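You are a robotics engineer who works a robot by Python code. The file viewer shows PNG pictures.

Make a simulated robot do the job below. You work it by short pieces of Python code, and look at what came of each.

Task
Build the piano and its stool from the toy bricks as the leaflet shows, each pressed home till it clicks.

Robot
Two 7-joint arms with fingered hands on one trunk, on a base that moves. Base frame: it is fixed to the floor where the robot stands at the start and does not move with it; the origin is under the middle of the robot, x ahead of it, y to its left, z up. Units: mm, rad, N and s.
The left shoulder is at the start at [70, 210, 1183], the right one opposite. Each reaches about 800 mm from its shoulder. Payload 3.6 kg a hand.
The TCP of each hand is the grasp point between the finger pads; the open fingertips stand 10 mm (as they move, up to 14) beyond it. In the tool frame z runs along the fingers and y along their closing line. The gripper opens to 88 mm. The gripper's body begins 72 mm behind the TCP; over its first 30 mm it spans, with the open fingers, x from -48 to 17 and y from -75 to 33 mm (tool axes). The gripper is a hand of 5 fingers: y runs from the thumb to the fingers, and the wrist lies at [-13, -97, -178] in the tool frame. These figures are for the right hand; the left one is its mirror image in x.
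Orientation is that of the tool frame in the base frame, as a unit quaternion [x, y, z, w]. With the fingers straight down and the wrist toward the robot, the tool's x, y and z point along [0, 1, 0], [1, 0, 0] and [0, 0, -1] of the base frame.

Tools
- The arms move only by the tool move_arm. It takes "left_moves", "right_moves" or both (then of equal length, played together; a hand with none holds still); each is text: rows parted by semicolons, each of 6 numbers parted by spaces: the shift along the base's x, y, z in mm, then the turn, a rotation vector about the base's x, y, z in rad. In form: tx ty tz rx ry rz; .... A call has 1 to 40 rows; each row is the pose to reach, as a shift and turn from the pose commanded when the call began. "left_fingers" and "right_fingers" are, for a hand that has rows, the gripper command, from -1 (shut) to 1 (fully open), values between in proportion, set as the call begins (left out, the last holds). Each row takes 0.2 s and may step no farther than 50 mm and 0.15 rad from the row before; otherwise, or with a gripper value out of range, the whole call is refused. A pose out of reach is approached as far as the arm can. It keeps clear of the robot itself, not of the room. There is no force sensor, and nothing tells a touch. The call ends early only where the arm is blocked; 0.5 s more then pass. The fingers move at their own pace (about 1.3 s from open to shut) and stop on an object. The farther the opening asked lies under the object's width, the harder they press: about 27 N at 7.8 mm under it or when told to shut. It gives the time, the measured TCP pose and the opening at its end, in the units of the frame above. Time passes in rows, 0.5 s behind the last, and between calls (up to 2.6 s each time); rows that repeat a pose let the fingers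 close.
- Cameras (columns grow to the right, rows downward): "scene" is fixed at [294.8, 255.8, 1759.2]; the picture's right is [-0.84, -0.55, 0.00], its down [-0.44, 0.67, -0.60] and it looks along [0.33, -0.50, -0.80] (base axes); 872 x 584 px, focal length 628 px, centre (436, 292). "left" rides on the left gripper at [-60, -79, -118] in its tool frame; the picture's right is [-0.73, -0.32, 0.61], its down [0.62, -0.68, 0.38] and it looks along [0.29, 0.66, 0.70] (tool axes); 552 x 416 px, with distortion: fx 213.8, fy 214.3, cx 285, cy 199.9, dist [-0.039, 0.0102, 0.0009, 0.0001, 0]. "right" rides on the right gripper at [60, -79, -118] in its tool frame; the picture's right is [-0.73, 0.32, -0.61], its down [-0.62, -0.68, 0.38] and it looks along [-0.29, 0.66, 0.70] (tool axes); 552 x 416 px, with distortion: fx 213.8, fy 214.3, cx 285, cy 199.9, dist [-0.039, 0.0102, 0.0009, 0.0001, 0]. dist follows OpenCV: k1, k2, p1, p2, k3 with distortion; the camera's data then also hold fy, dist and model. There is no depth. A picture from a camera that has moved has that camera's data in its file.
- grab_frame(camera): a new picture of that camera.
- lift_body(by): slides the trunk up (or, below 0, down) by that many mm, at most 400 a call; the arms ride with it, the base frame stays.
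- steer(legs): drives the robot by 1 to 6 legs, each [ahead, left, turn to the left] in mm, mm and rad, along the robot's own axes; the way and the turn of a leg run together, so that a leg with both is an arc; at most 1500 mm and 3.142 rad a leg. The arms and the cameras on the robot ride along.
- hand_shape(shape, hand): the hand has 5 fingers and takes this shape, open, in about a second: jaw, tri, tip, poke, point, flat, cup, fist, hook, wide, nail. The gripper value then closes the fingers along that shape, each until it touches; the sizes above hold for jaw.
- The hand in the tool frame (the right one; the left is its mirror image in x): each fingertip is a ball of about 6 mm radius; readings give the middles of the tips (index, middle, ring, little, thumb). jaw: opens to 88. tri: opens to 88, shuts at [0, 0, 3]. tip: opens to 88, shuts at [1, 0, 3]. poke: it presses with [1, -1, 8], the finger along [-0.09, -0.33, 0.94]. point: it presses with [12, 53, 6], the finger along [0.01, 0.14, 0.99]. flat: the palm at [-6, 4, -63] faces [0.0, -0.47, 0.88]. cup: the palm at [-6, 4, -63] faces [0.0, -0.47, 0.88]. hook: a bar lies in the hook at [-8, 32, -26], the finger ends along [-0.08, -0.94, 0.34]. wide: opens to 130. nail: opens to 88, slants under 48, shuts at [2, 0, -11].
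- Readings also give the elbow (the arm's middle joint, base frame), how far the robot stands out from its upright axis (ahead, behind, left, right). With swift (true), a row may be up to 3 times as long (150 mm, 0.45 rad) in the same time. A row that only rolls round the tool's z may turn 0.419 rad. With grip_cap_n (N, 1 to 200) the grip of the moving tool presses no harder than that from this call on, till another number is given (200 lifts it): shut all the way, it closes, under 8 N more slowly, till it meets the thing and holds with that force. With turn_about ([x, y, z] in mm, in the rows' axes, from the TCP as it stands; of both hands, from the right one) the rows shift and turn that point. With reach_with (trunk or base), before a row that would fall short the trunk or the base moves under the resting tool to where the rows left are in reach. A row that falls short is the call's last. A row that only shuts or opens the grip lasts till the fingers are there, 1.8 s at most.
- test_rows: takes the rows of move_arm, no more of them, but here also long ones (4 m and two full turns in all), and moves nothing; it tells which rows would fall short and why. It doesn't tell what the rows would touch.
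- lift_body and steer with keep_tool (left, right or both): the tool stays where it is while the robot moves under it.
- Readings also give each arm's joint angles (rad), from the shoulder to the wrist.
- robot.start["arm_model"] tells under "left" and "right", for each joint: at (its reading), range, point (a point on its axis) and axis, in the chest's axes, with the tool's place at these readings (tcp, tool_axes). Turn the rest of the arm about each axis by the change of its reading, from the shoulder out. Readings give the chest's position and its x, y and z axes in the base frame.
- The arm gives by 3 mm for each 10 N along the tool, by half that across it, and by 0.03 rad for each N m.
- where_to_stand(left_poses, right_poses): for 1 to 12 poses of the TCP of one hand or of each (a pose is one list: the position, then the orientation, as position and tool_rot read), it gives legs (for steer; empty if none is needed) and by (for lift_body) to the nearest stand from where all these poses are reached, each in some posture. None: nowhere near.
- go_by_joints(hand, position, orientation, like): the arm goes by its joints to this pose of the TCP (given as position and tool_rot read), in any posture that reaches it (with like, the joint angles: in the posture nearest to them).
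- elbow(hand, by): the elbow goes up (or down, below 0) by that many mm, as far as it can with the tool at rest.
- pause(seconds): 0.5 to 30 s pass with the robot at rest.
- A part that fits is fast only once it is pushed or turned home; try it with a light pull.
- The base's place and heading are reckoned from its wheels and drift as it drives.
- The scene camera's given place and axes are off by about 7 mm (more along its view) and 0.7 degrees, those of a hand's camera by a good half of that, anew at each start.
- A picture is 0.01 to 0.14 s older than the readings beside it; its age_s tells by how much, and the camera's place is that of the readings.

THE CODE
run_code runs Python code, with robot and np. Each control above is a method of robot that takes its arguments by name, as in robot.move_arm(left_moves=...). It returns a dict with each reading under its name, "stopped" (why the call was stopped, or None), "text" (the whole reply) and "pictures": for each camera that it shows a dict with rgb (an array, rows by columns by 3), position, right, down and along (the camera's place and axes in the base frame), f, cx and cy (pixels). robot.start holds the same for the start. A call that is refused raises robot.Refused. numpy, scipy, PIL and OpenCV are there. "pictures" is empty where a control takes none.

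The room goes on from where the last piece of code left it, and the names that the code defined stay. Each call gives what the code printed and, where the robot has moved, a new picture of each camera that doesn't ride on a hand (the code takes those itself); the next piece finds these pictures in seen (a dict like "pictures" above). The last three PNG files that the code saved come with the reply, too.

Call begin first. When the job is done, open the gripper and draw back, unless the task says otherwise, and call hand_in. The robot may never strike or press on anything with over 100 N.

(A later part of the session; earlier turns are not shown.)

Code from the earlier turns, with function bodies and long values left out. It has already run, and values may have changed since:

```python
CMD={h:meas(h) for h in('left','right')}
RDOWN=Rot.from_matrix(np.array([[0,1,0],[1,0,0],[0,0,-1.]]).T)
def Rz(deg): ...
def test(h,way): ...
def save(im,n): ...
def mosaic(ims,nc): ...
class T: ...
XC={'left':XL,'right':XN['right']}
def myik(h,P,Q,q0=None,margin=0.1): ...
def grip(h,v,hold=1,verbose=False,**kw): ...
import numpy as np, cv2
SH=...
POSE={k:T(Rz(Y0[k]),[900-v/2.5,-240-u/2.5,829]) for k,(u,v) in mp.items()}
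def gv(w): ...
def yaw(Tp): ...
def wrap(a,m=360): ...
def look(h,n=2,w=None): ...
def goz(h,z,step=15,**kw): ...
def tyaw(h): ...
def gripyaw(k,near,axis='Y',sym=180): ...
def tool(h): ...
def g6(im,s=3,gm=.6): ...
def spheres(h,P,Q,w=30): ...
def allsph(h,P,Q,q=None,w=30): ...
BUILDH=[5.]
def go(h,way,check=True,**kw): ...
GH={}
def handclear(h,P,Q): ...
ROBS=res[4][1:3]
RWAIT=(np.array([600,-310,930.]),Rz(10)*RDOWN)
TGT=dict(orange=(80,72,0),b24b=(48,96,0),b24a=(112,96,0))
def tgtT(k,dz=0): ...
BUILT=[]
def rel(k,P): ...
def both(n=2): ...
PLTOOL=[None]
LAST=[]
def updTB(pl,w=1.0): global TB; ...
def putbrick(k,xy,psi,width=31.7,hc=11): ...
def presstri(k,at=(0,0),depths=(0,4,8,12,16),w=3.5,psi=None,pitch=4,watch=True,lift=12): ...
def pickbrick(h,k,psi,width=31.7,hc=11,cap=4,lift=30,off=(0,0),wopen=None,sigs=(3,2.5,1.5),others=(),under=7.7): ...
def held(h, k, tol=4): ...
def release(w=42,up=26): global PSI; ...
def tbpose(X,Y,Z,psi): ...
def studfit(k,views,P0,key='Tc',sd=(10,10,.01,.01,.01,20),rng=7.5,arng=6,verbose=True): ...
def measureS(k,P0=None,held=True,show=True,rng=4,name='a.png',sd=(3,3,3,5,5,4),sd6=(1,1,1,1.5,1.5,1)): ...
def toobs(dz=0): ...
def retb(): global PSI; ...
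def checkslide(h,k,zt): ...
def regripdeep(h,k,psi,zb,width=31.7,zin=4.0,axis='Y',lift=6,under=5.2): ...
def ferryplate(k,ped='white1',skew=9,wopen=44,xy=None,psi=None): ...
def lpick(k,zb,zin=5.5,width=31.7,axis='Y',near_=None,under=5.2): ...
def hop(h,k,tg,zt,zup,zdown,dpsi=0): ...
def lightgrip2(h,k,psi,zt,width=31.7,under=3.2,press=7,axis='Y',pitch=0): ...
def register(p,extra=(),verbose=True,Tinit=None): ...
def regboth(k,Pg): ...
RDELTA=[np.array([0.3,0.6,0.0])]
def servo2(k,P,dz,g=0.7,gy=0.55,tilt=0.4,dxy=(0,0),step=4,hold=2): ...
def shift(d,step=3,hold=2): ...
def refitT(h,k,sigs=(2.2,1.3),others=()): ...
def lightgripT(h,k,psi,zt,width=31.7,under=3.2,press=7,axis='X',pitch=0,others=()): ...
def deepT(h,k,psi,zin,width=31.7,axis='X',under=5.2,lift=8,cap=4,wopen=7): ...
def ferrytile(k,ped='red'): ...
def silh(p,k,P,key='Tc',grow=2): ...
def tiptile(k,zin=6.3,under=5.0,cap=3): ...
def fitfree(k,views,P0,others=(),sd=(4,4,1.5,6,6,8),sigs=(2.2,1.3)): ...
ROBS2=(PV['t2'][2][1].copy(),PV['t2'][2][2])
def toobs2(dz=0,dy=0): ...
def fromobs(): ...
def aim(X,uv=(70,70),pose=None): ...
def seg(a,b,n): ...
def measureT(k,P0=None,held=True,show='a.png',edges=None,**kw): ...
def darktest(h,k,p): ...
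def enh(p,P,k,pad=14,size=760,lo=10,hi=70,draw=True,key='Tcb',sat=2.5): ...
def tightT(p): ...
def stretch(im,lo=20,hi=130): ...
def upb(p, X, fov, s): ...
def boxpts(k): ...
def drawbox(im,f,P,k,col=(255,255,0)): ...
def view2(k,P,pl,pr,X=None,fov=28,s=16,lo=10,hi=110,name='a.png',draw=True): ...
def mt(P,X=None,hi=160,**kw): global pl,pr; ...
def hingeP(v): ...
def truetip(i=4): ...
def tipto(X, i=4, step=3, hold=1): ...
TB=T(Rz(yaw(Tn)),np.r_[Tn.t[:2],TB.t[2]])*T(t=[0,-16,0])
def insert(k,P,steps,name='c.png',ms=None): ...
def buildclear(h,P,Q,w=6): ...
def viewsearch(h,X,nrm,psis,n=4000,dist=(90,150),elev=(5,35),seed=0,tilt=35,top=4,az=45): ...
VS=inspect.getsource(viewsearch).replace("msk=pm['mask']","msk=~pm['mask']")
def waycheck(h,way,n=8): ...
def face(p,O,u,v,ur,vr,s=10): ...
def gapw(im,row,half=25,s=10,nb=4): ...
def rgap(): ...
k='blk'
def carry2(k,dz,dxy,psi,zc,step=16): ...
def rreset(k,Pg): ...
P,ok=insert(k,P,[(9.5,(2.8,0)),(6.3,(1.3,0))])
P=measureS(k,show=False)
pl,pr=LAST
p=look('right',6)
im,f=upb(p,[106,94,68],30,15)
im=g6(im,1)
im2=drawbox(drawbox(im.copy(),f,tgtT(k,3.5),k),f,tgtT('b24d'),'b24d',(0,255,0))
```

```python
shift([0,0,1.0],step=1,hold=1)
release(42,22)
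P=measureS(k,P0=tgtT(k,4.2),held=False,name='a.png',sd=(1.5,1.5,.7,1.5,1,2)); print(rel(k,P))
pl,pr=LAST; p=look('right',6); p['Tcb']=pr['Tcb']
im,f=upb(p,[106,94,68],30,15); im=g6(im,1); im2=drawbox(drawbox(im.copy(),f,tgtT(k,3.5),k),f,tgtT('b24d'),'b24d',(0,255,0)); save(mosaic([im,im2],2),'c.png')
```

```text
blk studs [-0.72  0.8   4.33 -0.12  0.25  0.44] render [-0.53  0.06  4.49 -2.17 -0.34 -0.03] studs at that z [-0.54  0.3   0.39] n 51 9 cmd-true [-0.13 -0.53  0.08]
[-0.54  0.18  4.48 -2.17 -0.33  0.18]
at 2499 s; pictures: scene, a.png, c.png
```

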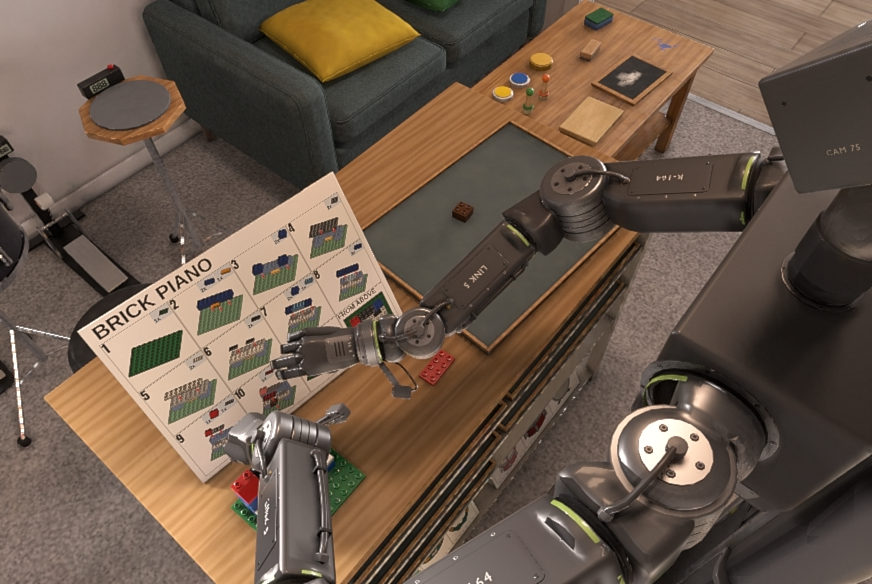

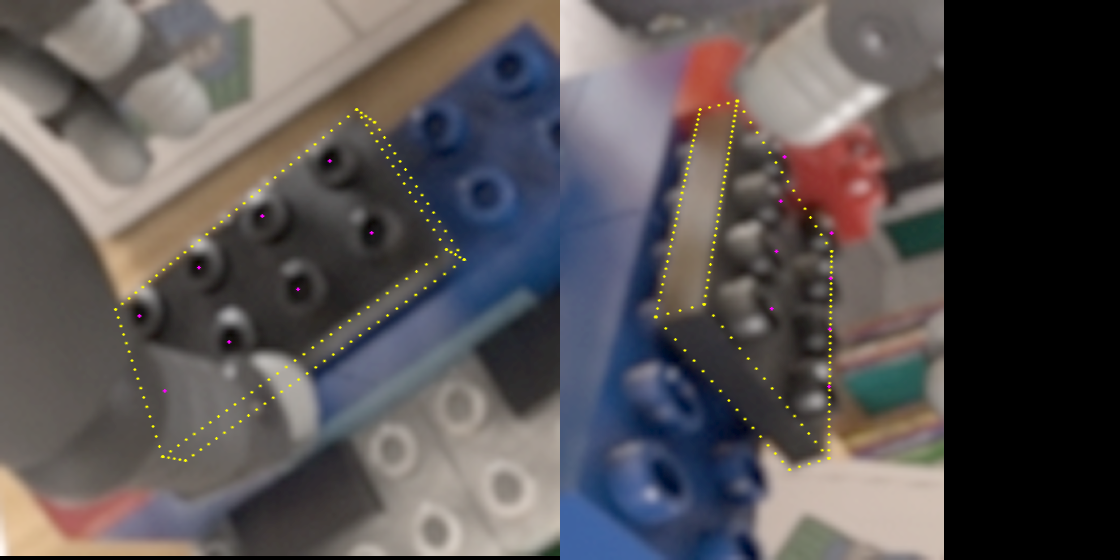

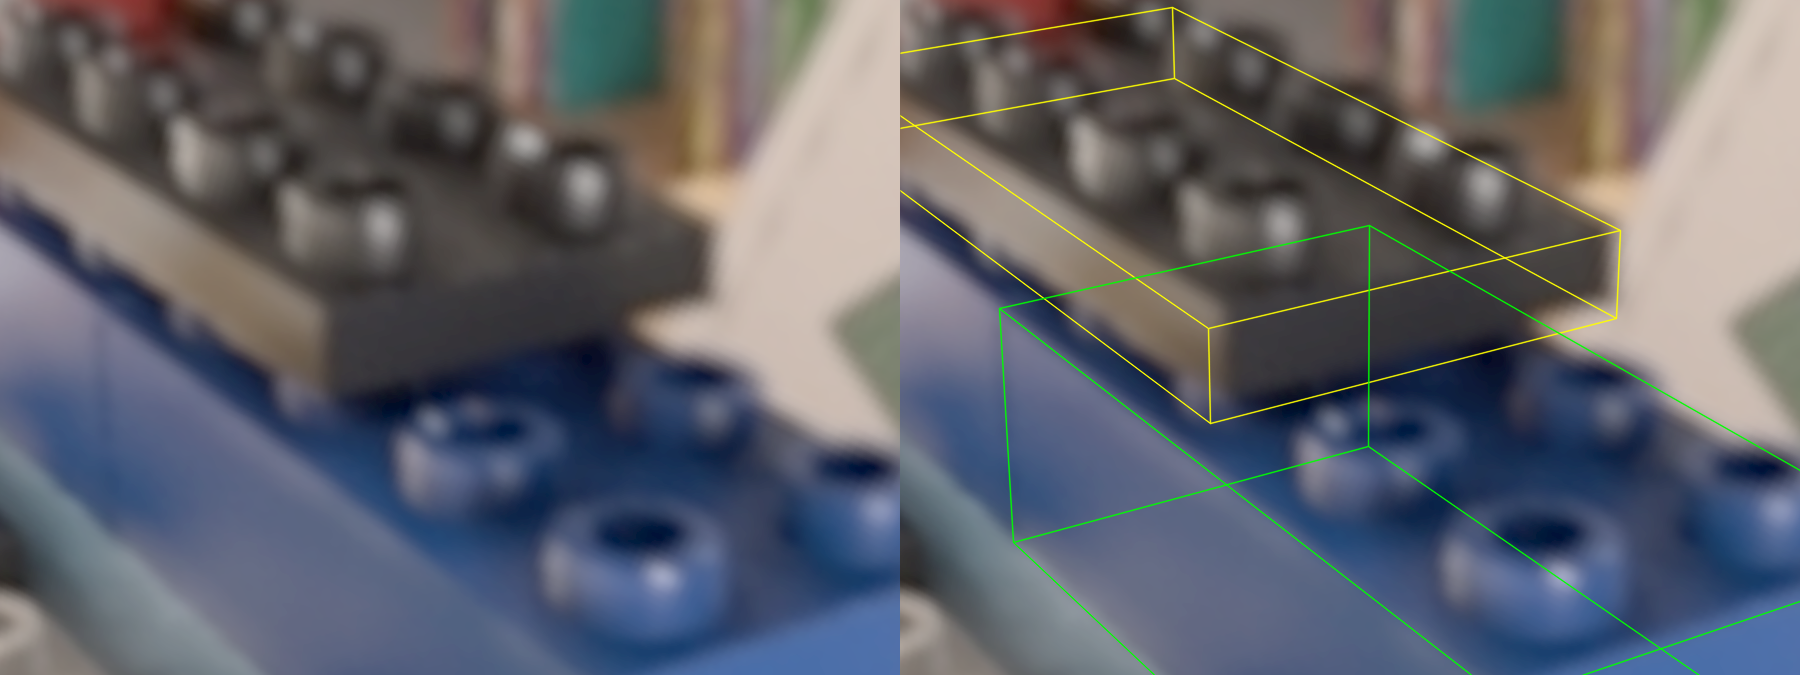

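```python
updTB(LAST[0]); PSI=yaw(TB)+90
def sfit(k,P0,z=None):
    pl=look('left',3); register(pl,[(SH[k],P0)],verbose=False); PLTOOL[0]=pl['Tcb']*XC['left'].inv(); LAST[0]=pl
    Pn=studfit(k,[pl],P0,key='Tcb',sd=(2,2,.6,.6,.6,2),rng=2,arng=1.5,verbose=False); print(k,rel(k,Pn),'idx',truetip(0),'mid',truetip(1)); return Pn
DV=PLTOOL[0].t-TB.inv()(CMD['left'][0]); Q=Rz(PSI)*RDOWN
def tcpto(X,step=3,hold=2): go('left',[(TB(np.array(X,float)-DV),Q)],step=step,hold=hold,verbose=False)
tcpto([83,96,84],step=6,hold=1); tcpto([83,95,74.5]); P=sfit(k,tgtT(k,4.3))
DV=PLTOOL[0].t-TB.inv()(CMD['left'][0]); yf=0.5*(truetip(0)[1]+truetip(1)[1]); y=PLTOOL[0].t[1]-(yf-5.8-112.8); print(yf,y)
for dy in(0.4,-0.3,-0.9,-1.5):
    tcpto([83,y+dy,74.5],step=0.8); P=sfit(k,P); e=rel(k,P)
    if e[1]<0.25: break
```

```text
blk [-0.32  0.55  4.53 -0.2  -0.09  0.31] idx [ 92.04 122.48  71.68] mid [ 76.44 122.48  72.28]
122.47678059411638 91.46234155233157
blk [-0.36  0.48  4.62 -0.24 -0.11  0.7 ] idx [ 90.96 119.18  70.69] mid [ 75.36 119.17  71.31]
blk [-0.39  0.25  4.87 -0.18  0.06  0.67] idx [ 91.19 118.28  70.68] mid [ 75.59 118.27  71.29]
at 2503 s; pictures: scene
```

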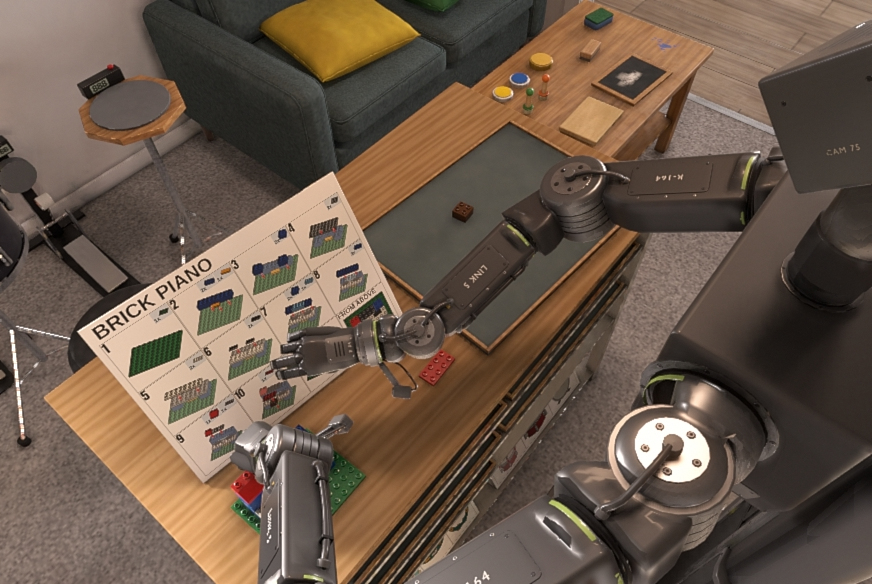

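```python
ims=[]
def rview(X=(106,94,68),fov=30,s=10,dz=3.5):
    pl,pr=regboth(k,tgtT(k,4)); p=look('right',3); p['Tcb']=pr['Tcb']; im,f=upb(p,X,fov,s); return drawbox(g6(im,1),f,tgtT(k,dz),k)
ims.append(rview())
for dy in(-0.9,-1.4):
    tcpto([83,y+dy,74.5],step=0.8); P=sfit(k,tgtT(k,4.2)); ims.append(rview())
save(mosaic(ims,3),'e.png')
```

```text
blk [-0.2  -0.29  4.4  -0.02  0.03  1.09] idx [ 91.36 117.57  70.69] mid [ 75.76 117.55  71.29]
blk [-0.37 -0.01  4.14 -0.18 -0.31  1.22] idx [ 91.39 117.63  70.7 ] mid [ 75.79 117.62  71.3 ]
at 2504 s; pictures: scene, e.png
```

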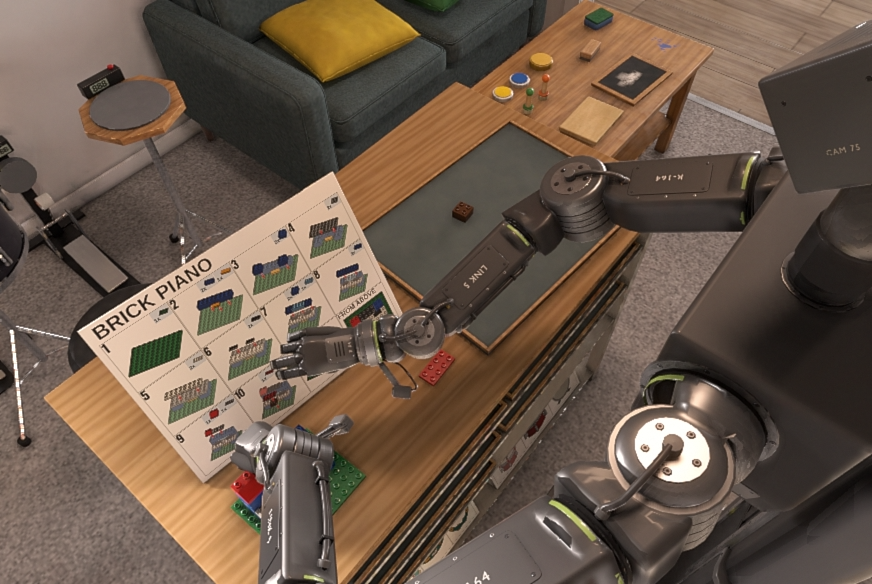

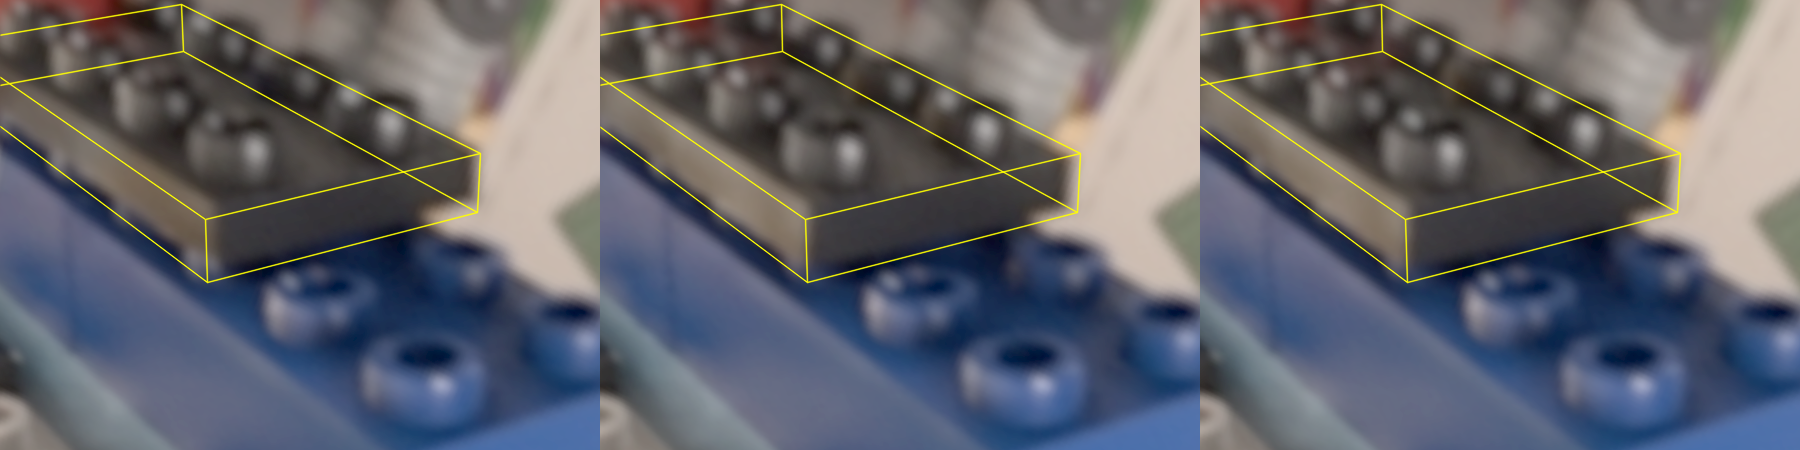

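```python
tcpto([83,y+2.5,74.5],step=1.2,hold=1); tcpto([80,96,96],step=7,hold=2)
P=measureS(k,P0=tgtT(k,3.6),held=False,name='b.png',sd=(1.5,1.5,.7,1.5,1,2)); print(rel(k,P))
save(mosaic([rview(s=15),rview(X=(60,84,68),s=15)],2),'d.png')
```

```text
blk studs [-0.3  -0.05  3.99 -0.44  0.17  0.51] render [-0.04 -1.1   4.51 -3.68 -0.28  0.2 ] studs at that z [ 0.   -0.95  0.44] n 51 9 cmd-true [-0.07 -1.45 -0.57]
[-0.02 -1.03  4.51 -3.67 -0.27  0.32]
at 2507 s; pictures: scene, b.png, d.png
```

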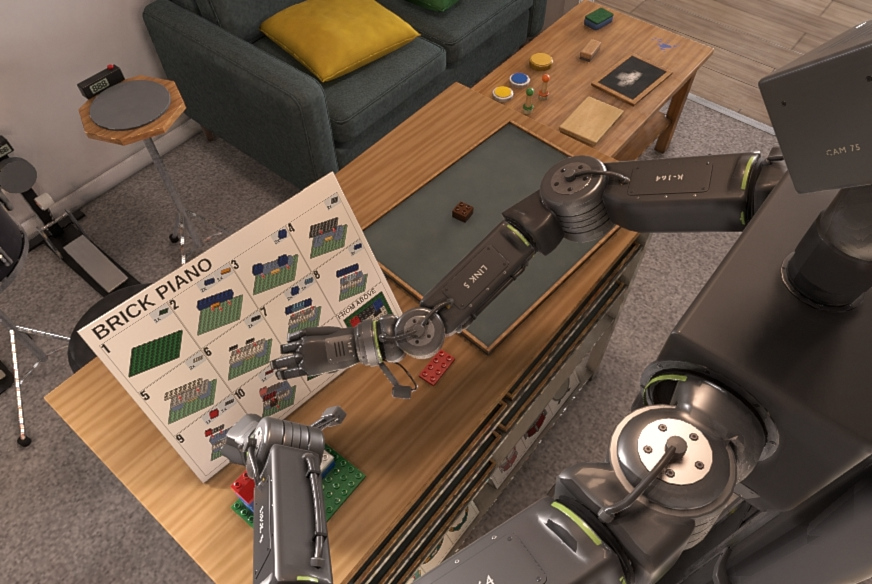

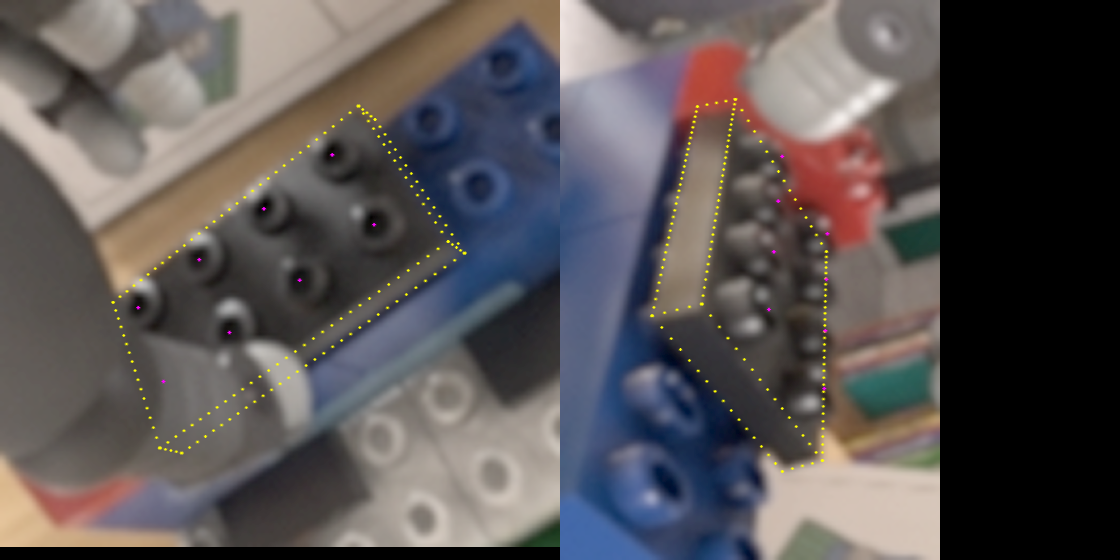

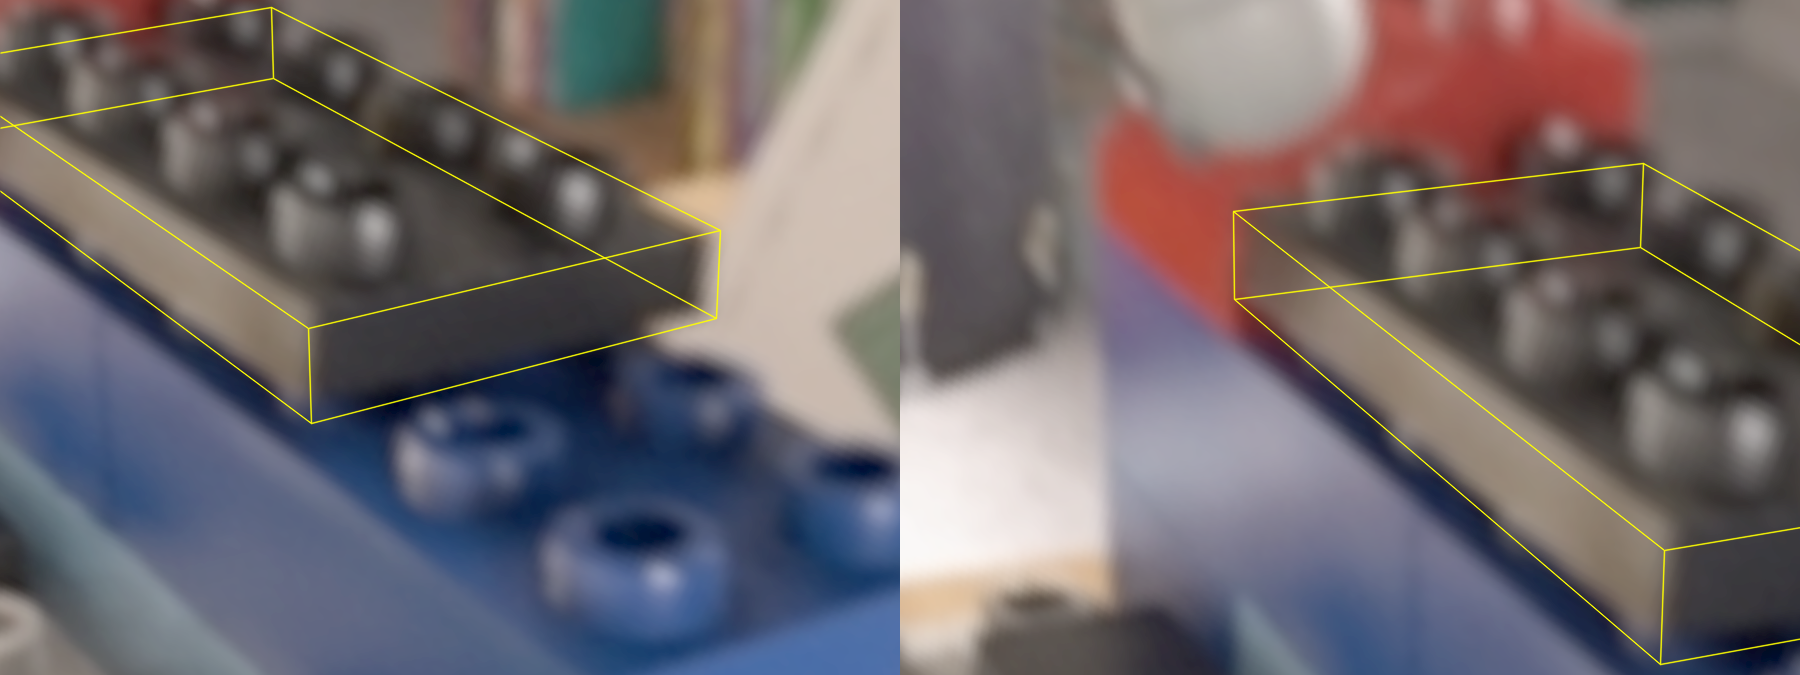

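```python
updTB(LAST[0]); PSI=yaw(TB)+90
print([handclear('left',*tbpose(80,96,100,PSI-a)) for a in(0,30,60,90)])
A,r=spheres('left',*tbpose(80,96,78,PSI-90),w=2); A=TB.inv()(A); print((np.linalg.norm(np.maximum(0,np.maximum(np.array([16,80,64])-A,A-np.array([48,112,87.6]))),axis=1)-r).round())
grip('left',gv(1.5),hold=3,grip_cap_n=200); goz('left',TB.t[2]+104,verbose=False)
ims=presstri(k,at=(1,-2),depths=(-1,2,5,8,10,12),w=1.5,psi=PSI-90,lift=22); save(mosaic(ims,3),'e.png')
save(mosaic([rview(s=15,dz=0),rview(X=(60,84,68),s=15,dz=0)],2),'c.png')
```

```text
[46, 35, 22, 17]
[ 16.  25.  10.  29.  37.  16.  40.  78. 114.  94. 106.]
blk (1, -2) d-1: z+3.5 F8 | d2: z+3.2 F17 | d5: z+2.4 F25 | d8: z+1.9 F33 | d10: z+1.4 F38 | d12: z-0.7 F38 | w 4.0 idx [-8.2  6.8  4. ] mid [8.  8.5 3.2] th [ 0.6 -6.5  2.6]
at 2524 s; pictures: scene, e.png, c.png
```

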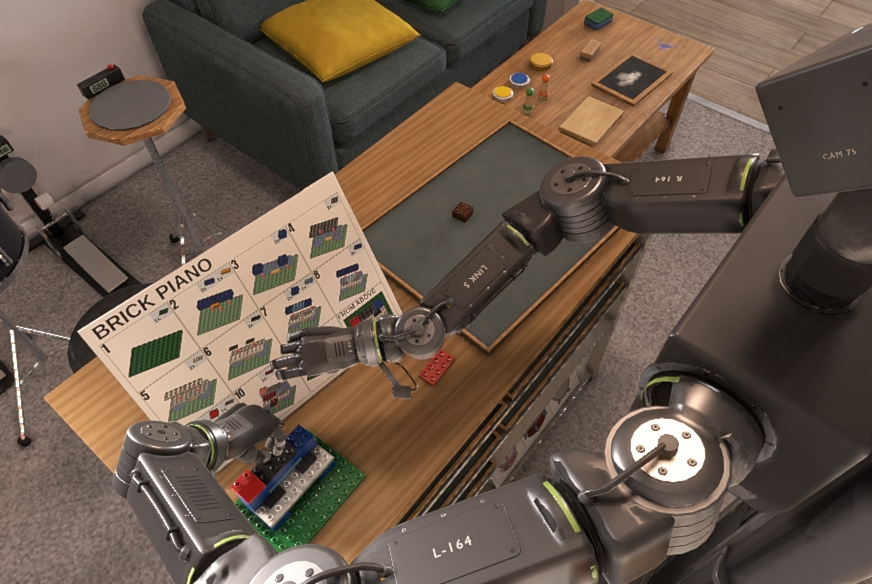

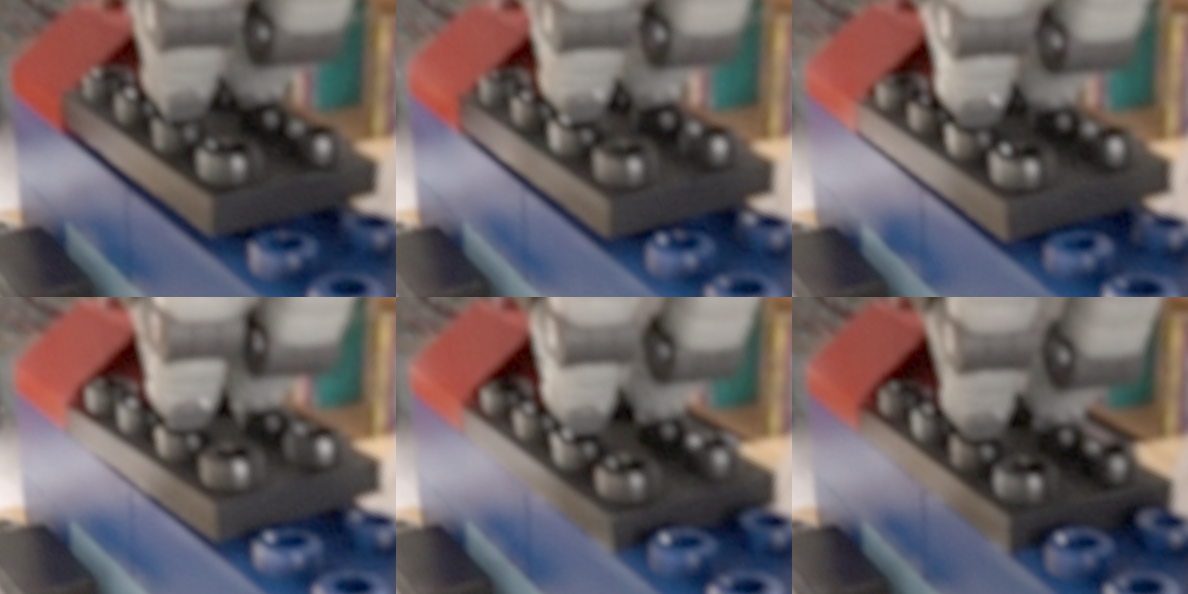

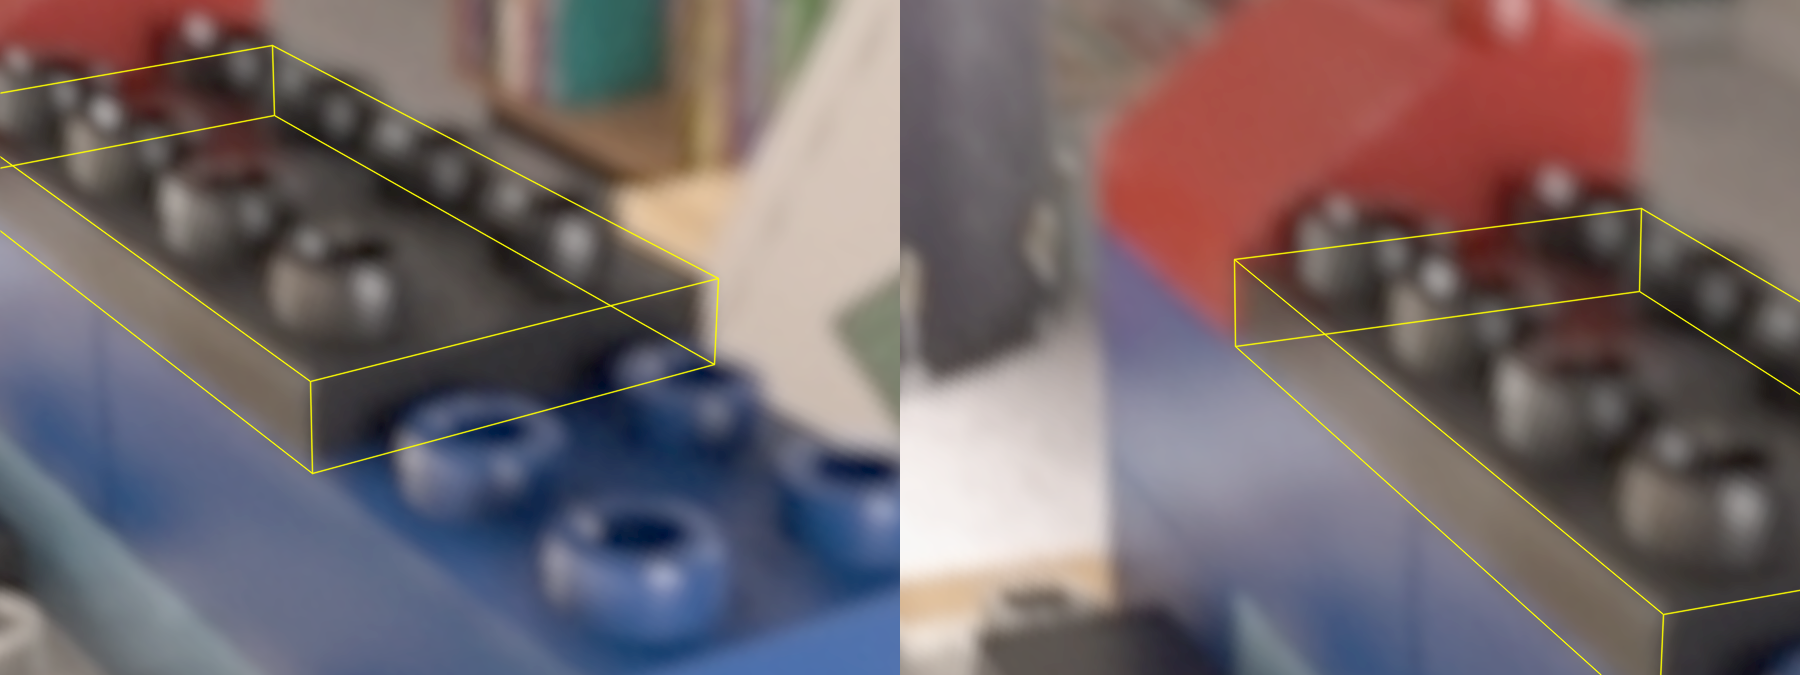

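```python
p=retb(); print(TB.t,yaw(TB),len(p['obs']))
ims=presstri(k,at=(8,0),depths=(5,10,14,16),w=1.5,psi=PSI-90); p=retb(); print(TB.t,yaw(TB),len(p['obs']))
ims+=presstri(k,at=(-7,0),depths=(5,10,14,16),w=1.5,psi=PSI-90,lift=24); p=retb(); print(TB.t,yaw(TB),len(p['obs'])); save(mosaic(ims,4),'e.png')
P=sfit(k,tgtT(k,0.3))
save(mosaic([rview(s=15,dz=0),rview(X=(60,84,68),s=15,dz=0)],2),'d.png')
```

```text
[589.76 199.02 828.2 ] -94.26564162233707 33
blk (8, 0) d5: z-3.6 F5 | d10: z-3.8 F21 | d14: z-5.2 F29 | d16: z-5.8 F34 | w 5.0 idx [-7.6  6.1  2.4] mid [7.5 5.7 1.9] th [-0.2 -3.6  1.1]
[589.87 200.32 828.2 ] -94.18300421720681 35
blk (-7, 0) d5: z-4.5 F2 | d10: z-2.8 F24 | d14: z-3.0 F37 | d16: z-5.1 F36 | w 5.1 idx [-7.2  6.   2.6] mid [7.  5.2 2. ] th [-0.8 -7.7  2.2]
[590.55 200.01 828.2 ] -94.11462512242167 32
blk [-0.3   0.15  0.43 -0.11 -0.35  1.08] idx [ 79.44  88.52 104.51] mid [ 79.8  102.82 105.28]
at 2546 s; pictures: scene, e.png, d.png
```

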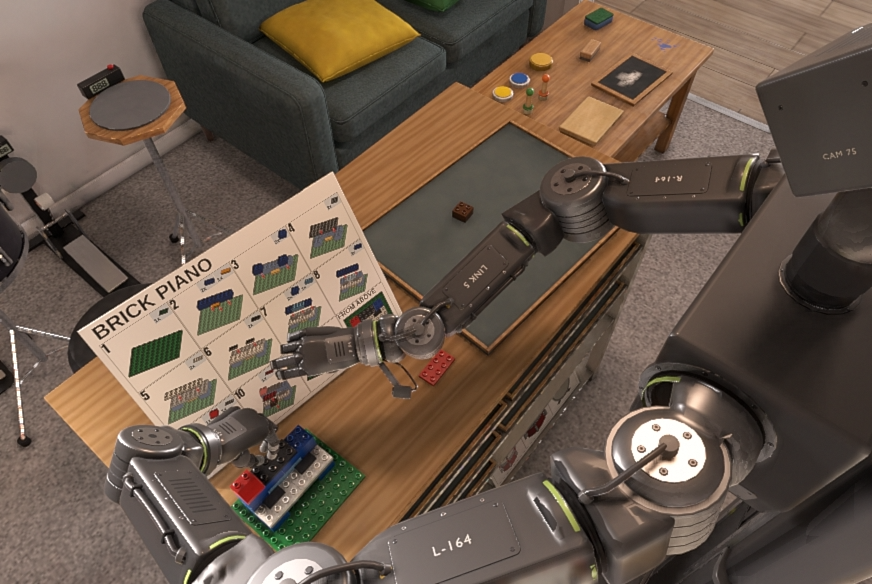

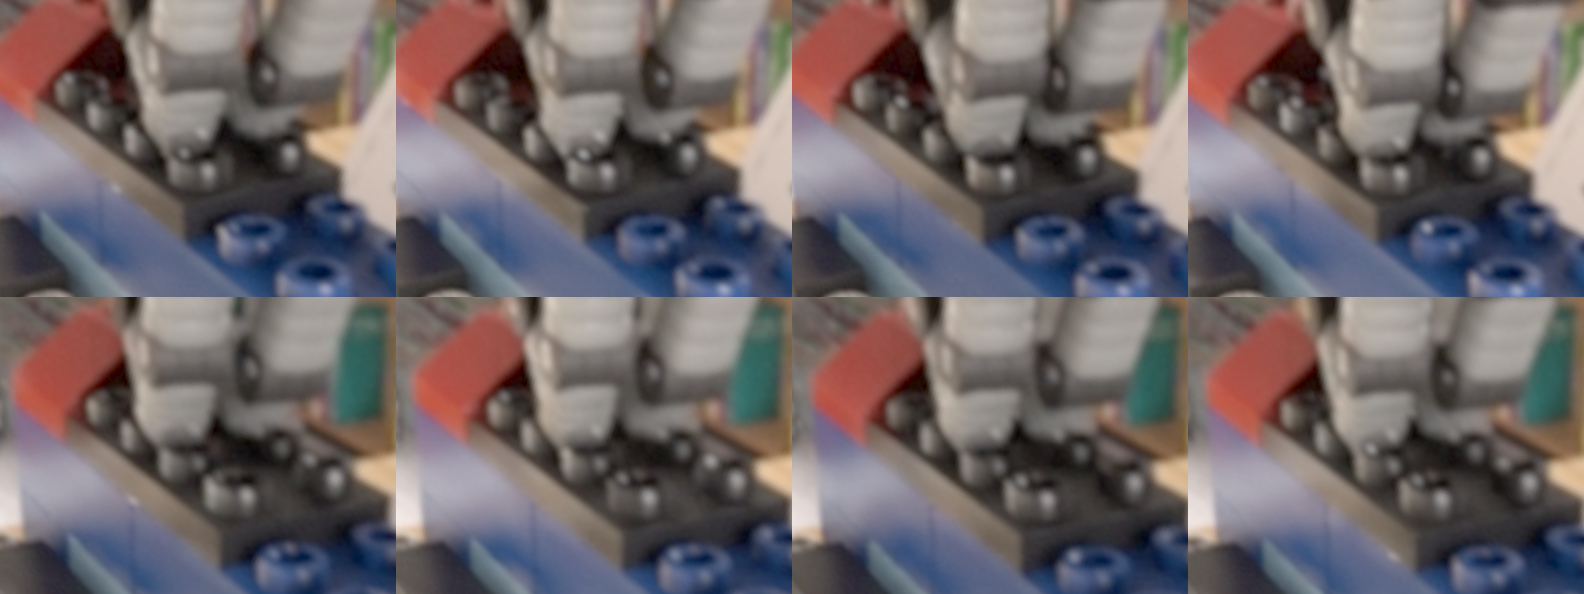

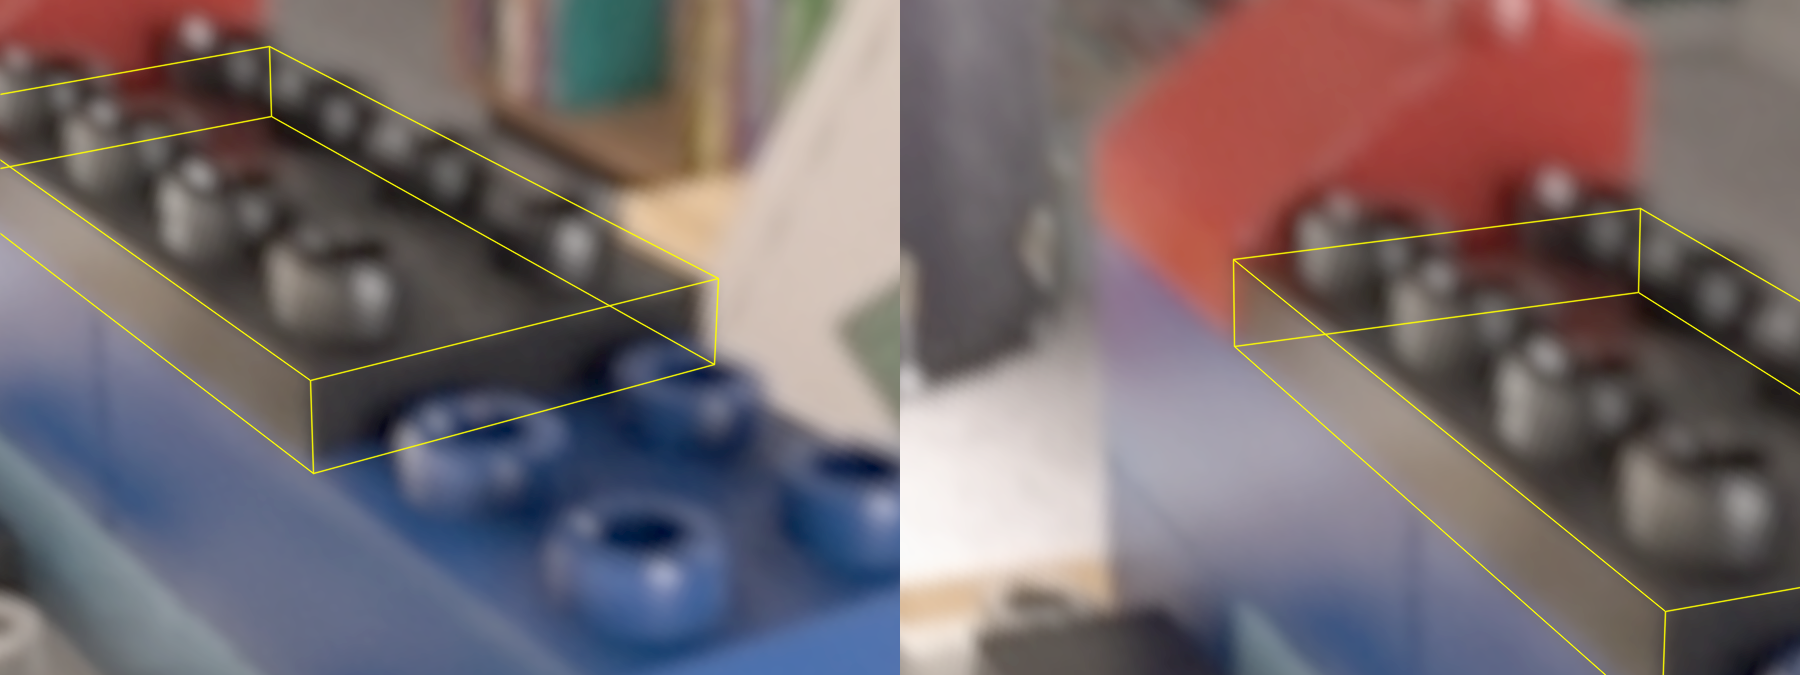

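```python
BUILT.append(k); BUILDH[0]=87.6
go('left',[(np.r_[CMD['left'][0][:2],960],None),((600,190,960),Rz(PSI-90)*RDOWN)],step=20,astep=0.12,verbose=False)
fromobs()
k2='brown'
ims=pickbrick('right',k2,gripyaw(k2,0,sym=90),wopen=46,hc=11)
ok=held('right',k2); save(mosaic(ims,2),'e.png')
if ok:
    putbrick(k2,np.array([600,-72.]),PSI); print(POSE[k2])
    go('right',[(np.r_[CMD['right'][0][:2],900],None),RWAIT],step=35,verbose=False)
print((T(ROBS2[1],ROBS2[0])*XC['right']).t,TB.inv()((T(ROBS2[1],ROBS2[0])*XC['right']).t),TB.inv()((T(ROBS[1],ROBS[0])*XC['right']).t))
```

```text
brown T(t=[ 740.73 -495.18  830.3 ], ypr=[0.71 0.   0.  ]) d [ 1.37  0.02 -0.57] sd [0.1  0.1  0.34] rms [4.3]
brown gap 28.8 w 29.1
 in hand: dz [0.53] rms [3.6]
carried: gap 28.8
T(t=[600.  -72.  821.8], ypr=[-4.11  0.    0.  ])
[551.39   2.36 954.35] [199.95 -24.88 126.15] [239.97   8.93  79.31]
at 2574 s; pictures: scene, e.png
```

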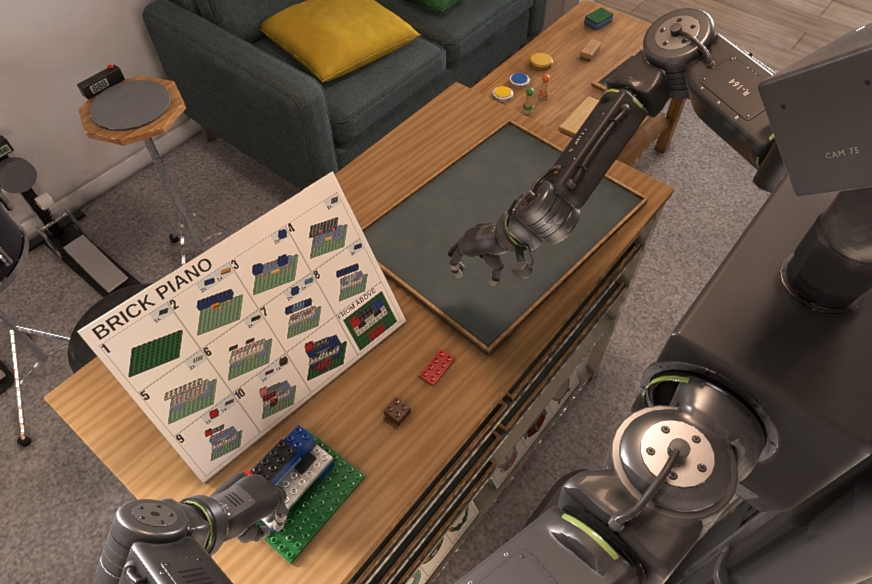

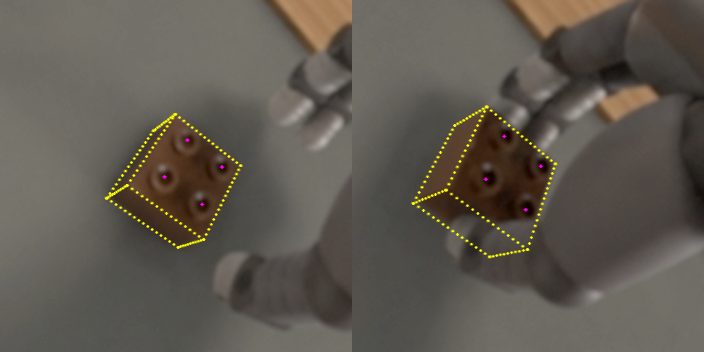

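```python
k='brown'
ims=pickbrick('left',k,gripyaw(k,PSI-90,sym=90),hc=12)
ok=held('left',k); save(mosaic(ims,2),'c.png')
best=None
for a in(0,90,180,270):
    Tt=TB*tgtT(k,16)*T(Rz(a))*GH['left'].inv(); d=(Tt.q*(Rz(PSI-90)*RDOWN).inv()).magnitude()
    if best is None or d<best[0]: best=(d,Tt,a)
_,Tt,a=best; GH['left']=GH['left']*T(Rz(-a))
way=[(np.r_[CMD['left'][0][:2]-[15,0],880],None),(np.r_[Tt.t[:2]-[10,0],880],Tt.q),(Tt.t,None)]
kk=k; k='blk'; print(waycheck('left',way),buildclear('left',Tt.t-[0,0,13],Tt.q,w=44)); k=kk
A,r=spheres('left',Tt.t-[0,0,13],Tt.q,w=44); print(np.c_[TB.inv()(A),r].round())
```

```text
brown T(t=[600.74 -70.62 821.8 ], ypr=[-4.58  0.    0.  ]) d [ 0.74  1.38 -0.46] sd [0.12 0.12 0.43] rms [13.2]
brown gap 28.7 w 28.4
 in hand: dz [-4.64] rms [6.1]
[ 84.  29.   9.  23. 157.] (np.float64(-1.5), np.float64(9.9))
[[ 52.  16.  18.   9.]
 [108.  16.  18.  14.]
 [ 46.  16.  42.  14.]
 [118.  24.  42.  22.]
 [105.  30.  72.  36.]
 [ 55.  24.  72.  30.]
 [ 65.  28. 108.  42.]
 [ 25.  29. 148.  42.]
 [-17.  29. 196.  58.]
 [  1. -44. 136.  24.]
 [ -5. -19. 148.  18.]]
at 2585 s; pictures: scene, c.png
```

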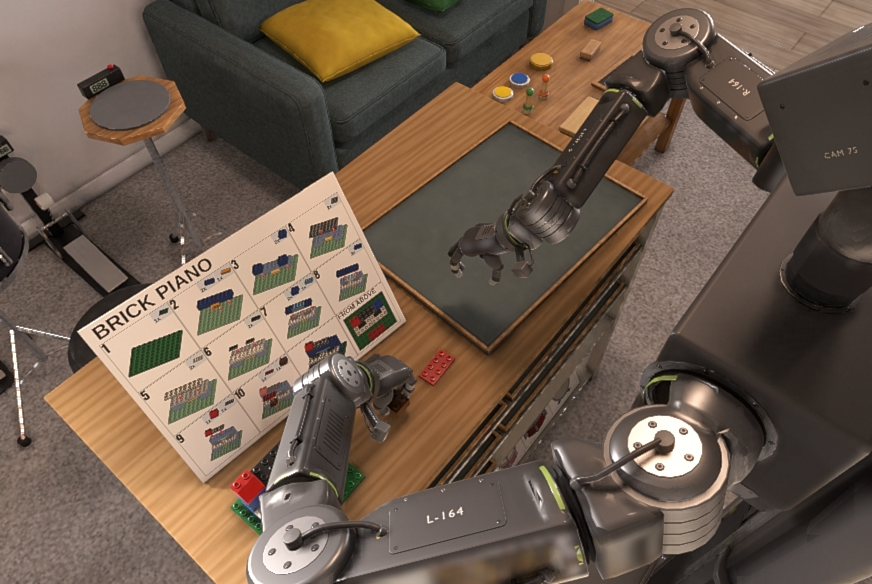

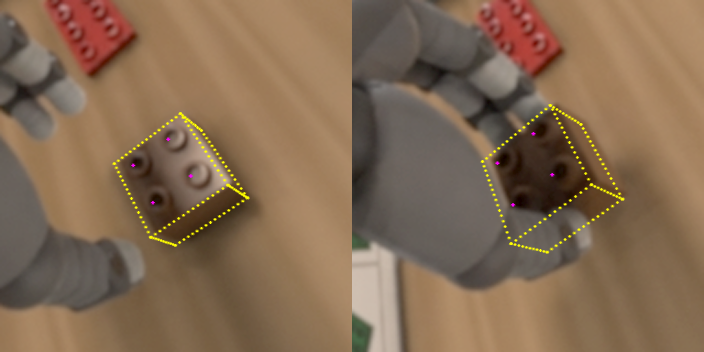

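```python
p=look('left'); Pn=studfit(k,[p],tool('left')*GH['left'],sd=(4,4,1,2,2,4),rng=5); GH['left']=tool('left').inv()*Pn; print(GH['left'])
Tt=TB*tgtT(k,16)*GH['left'].inv(); Tt=T(Rz(tyaw('left')+wrap(yaw(TB)-yaw(Pn),90))*RDOWN,Tt.t); Tt=T(Tt.q,TB(np.array(TGT[k])+[0,0,16.])-Tt.q.apply(GH['left'].t))
way=[(np.r_[CMD['left'][0][:2]-[15,0],880],None),(np.r_[Tt.t[:2]-[10,0],880],Tt.q),(Tt.t,None)]
go('left',way,step=16,astep=0.07,hold=1,verbose=False)
exec(VS.replace("if bc<16 or tc<14 or clearance(h,P,Q)[0]<28: continue","if bc<20 or tc<25 or clearance(h,P,Q)[0]<35 or clearance(h,P,Q)[1]<22 or handclear(h,P,Q)<32: continue").replace("55<u[0]<497 and 55<u[1]<361","75<u[0]<477 and 75<u[1]<341"),globals())
res=viewsearch('right',[80,16,16],(1,-1.0),(-20,110),n=30000,dist=(100,190),tilt=65,top=8,seed=2,elev=(12,35),az=25)
```

```text
brown studs [1] score [np.float32(0.41)] px 0.01 d [-0.68 -2.55 -0.09  0.31 -0.12  0.26]
T(t=[-2.55 -0.68 14.59], ypr=[  89.74    0.12 -179.69])
235 [622. -19. 886.] [ 33. -42. -28.] elev 17 d 173 az -2 [100.  81.] clear [60. 44.] (99, 24) 43
247 [627. -29. 890.] [ 35. -48. -22.] elev 15 d 189 az 5 [75. 97.] clear [67. 43.] (97, 22) 60
253 [627.  -3. 936.] [ 65. -38. -57.] elev 18 d 186 az 5 [97. 78.] clear [58. 53.] (123, 35) 36
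264 [626.   2. 888.] [ 34. -50. -11.] elev 18 d 184 az 2 [108. 163.] clear [40. 50.] (102, 25) 33
268 [602.   4. 935.] [ 48. -42. -46.] elev 22 d 187 az -10 [ 83. 123.] clear [67. 66.] (150, 48) 33
268 [616.   0. 896.] [ 17. -44.  -7.] elev 27 d 175 az -8 [ 79. 172.] clear [48. 59.] (108, 36) 39
295 [612.  15. 884.] [ -9. -39.  23.] elev 34 d 175 az -11 [101. 246.] clear [33. 47.] (99, 24) 36
298 [598.  -3. 892.] [ 19. -33. -15.] elev 30 d 183 az -13 [116. 137.] clear [53. 57.] (114, 37) 34
13
at 2589 s; pictures: scene
```

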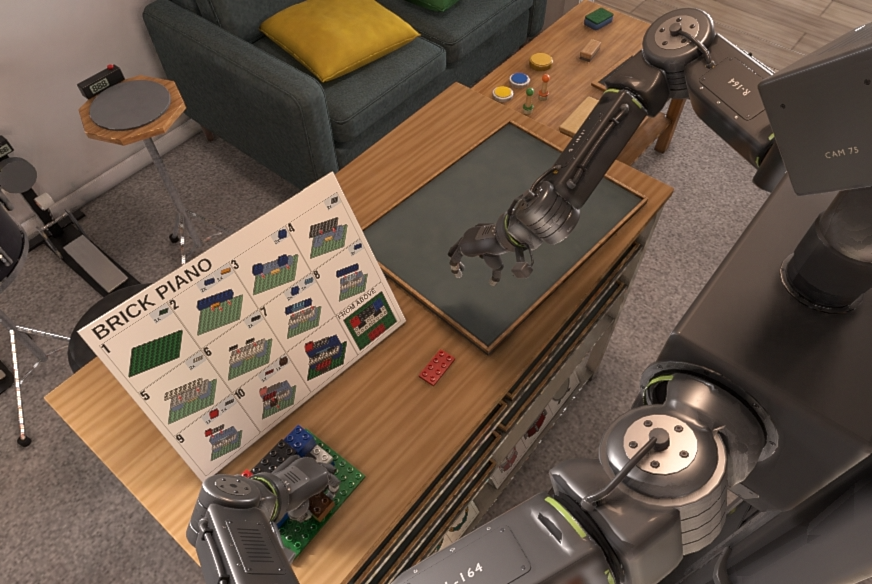

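```python
Pv,Qv=res[0][1],res[0][2]; ROBS3=(Pv+[0,0,6],Qv)
way=[((600,-170,930),Rz(20)*RDOWN),(ROBS3[0]+[-10,-45,25],Qv),ROBS3]
print(waycheck('right',way)); t=test('right',way); print(t[:100])
q=myik('right',*ROBS3); B,s=allsph('right',*ROBS3,q); print(np.c_[B,s,B[:,2]-s-821.8].round())
```

```text
[69. 30. 60. 50. 45.]
right hand would fall short: row 2, 3 (row 2: joint 2, 6 at its end (1 is at the shoulder); short by
[[ 608.  -28.  878.    9.   47.]
 [ 635.  -11.  906.   14.   70.]
 [ 586.  -28.  890.   14.   54.]
 [ 624.  -12.  932.   22.   88.]
 [ 599.  -18.  950.   36.   92.]
 [ 566.  -33.  914.   30.   62.]
 [ 547.  -30.  945.   42.   82.]
 [ 493.  -44.  945.   42.   82.]
 [ 430.  -58.  949.   58.   69.]
 [ 471.   12.  896.   24.   50.]
 [ 463.  -12.  909.   18.   69.]
 [ 377. -338. 1009.   55.  133.]
 [ 388. -282.  997.   55.  120.]
 [ 398. -226.  985.   55.  108.]
 [ 409. -170.  973.   55.   96.]
 [ 420. -113.  961.   55.   84.]
 [ 430.  -57.  949.   55.   72.]]
at 2589 s; pictures: scene
```

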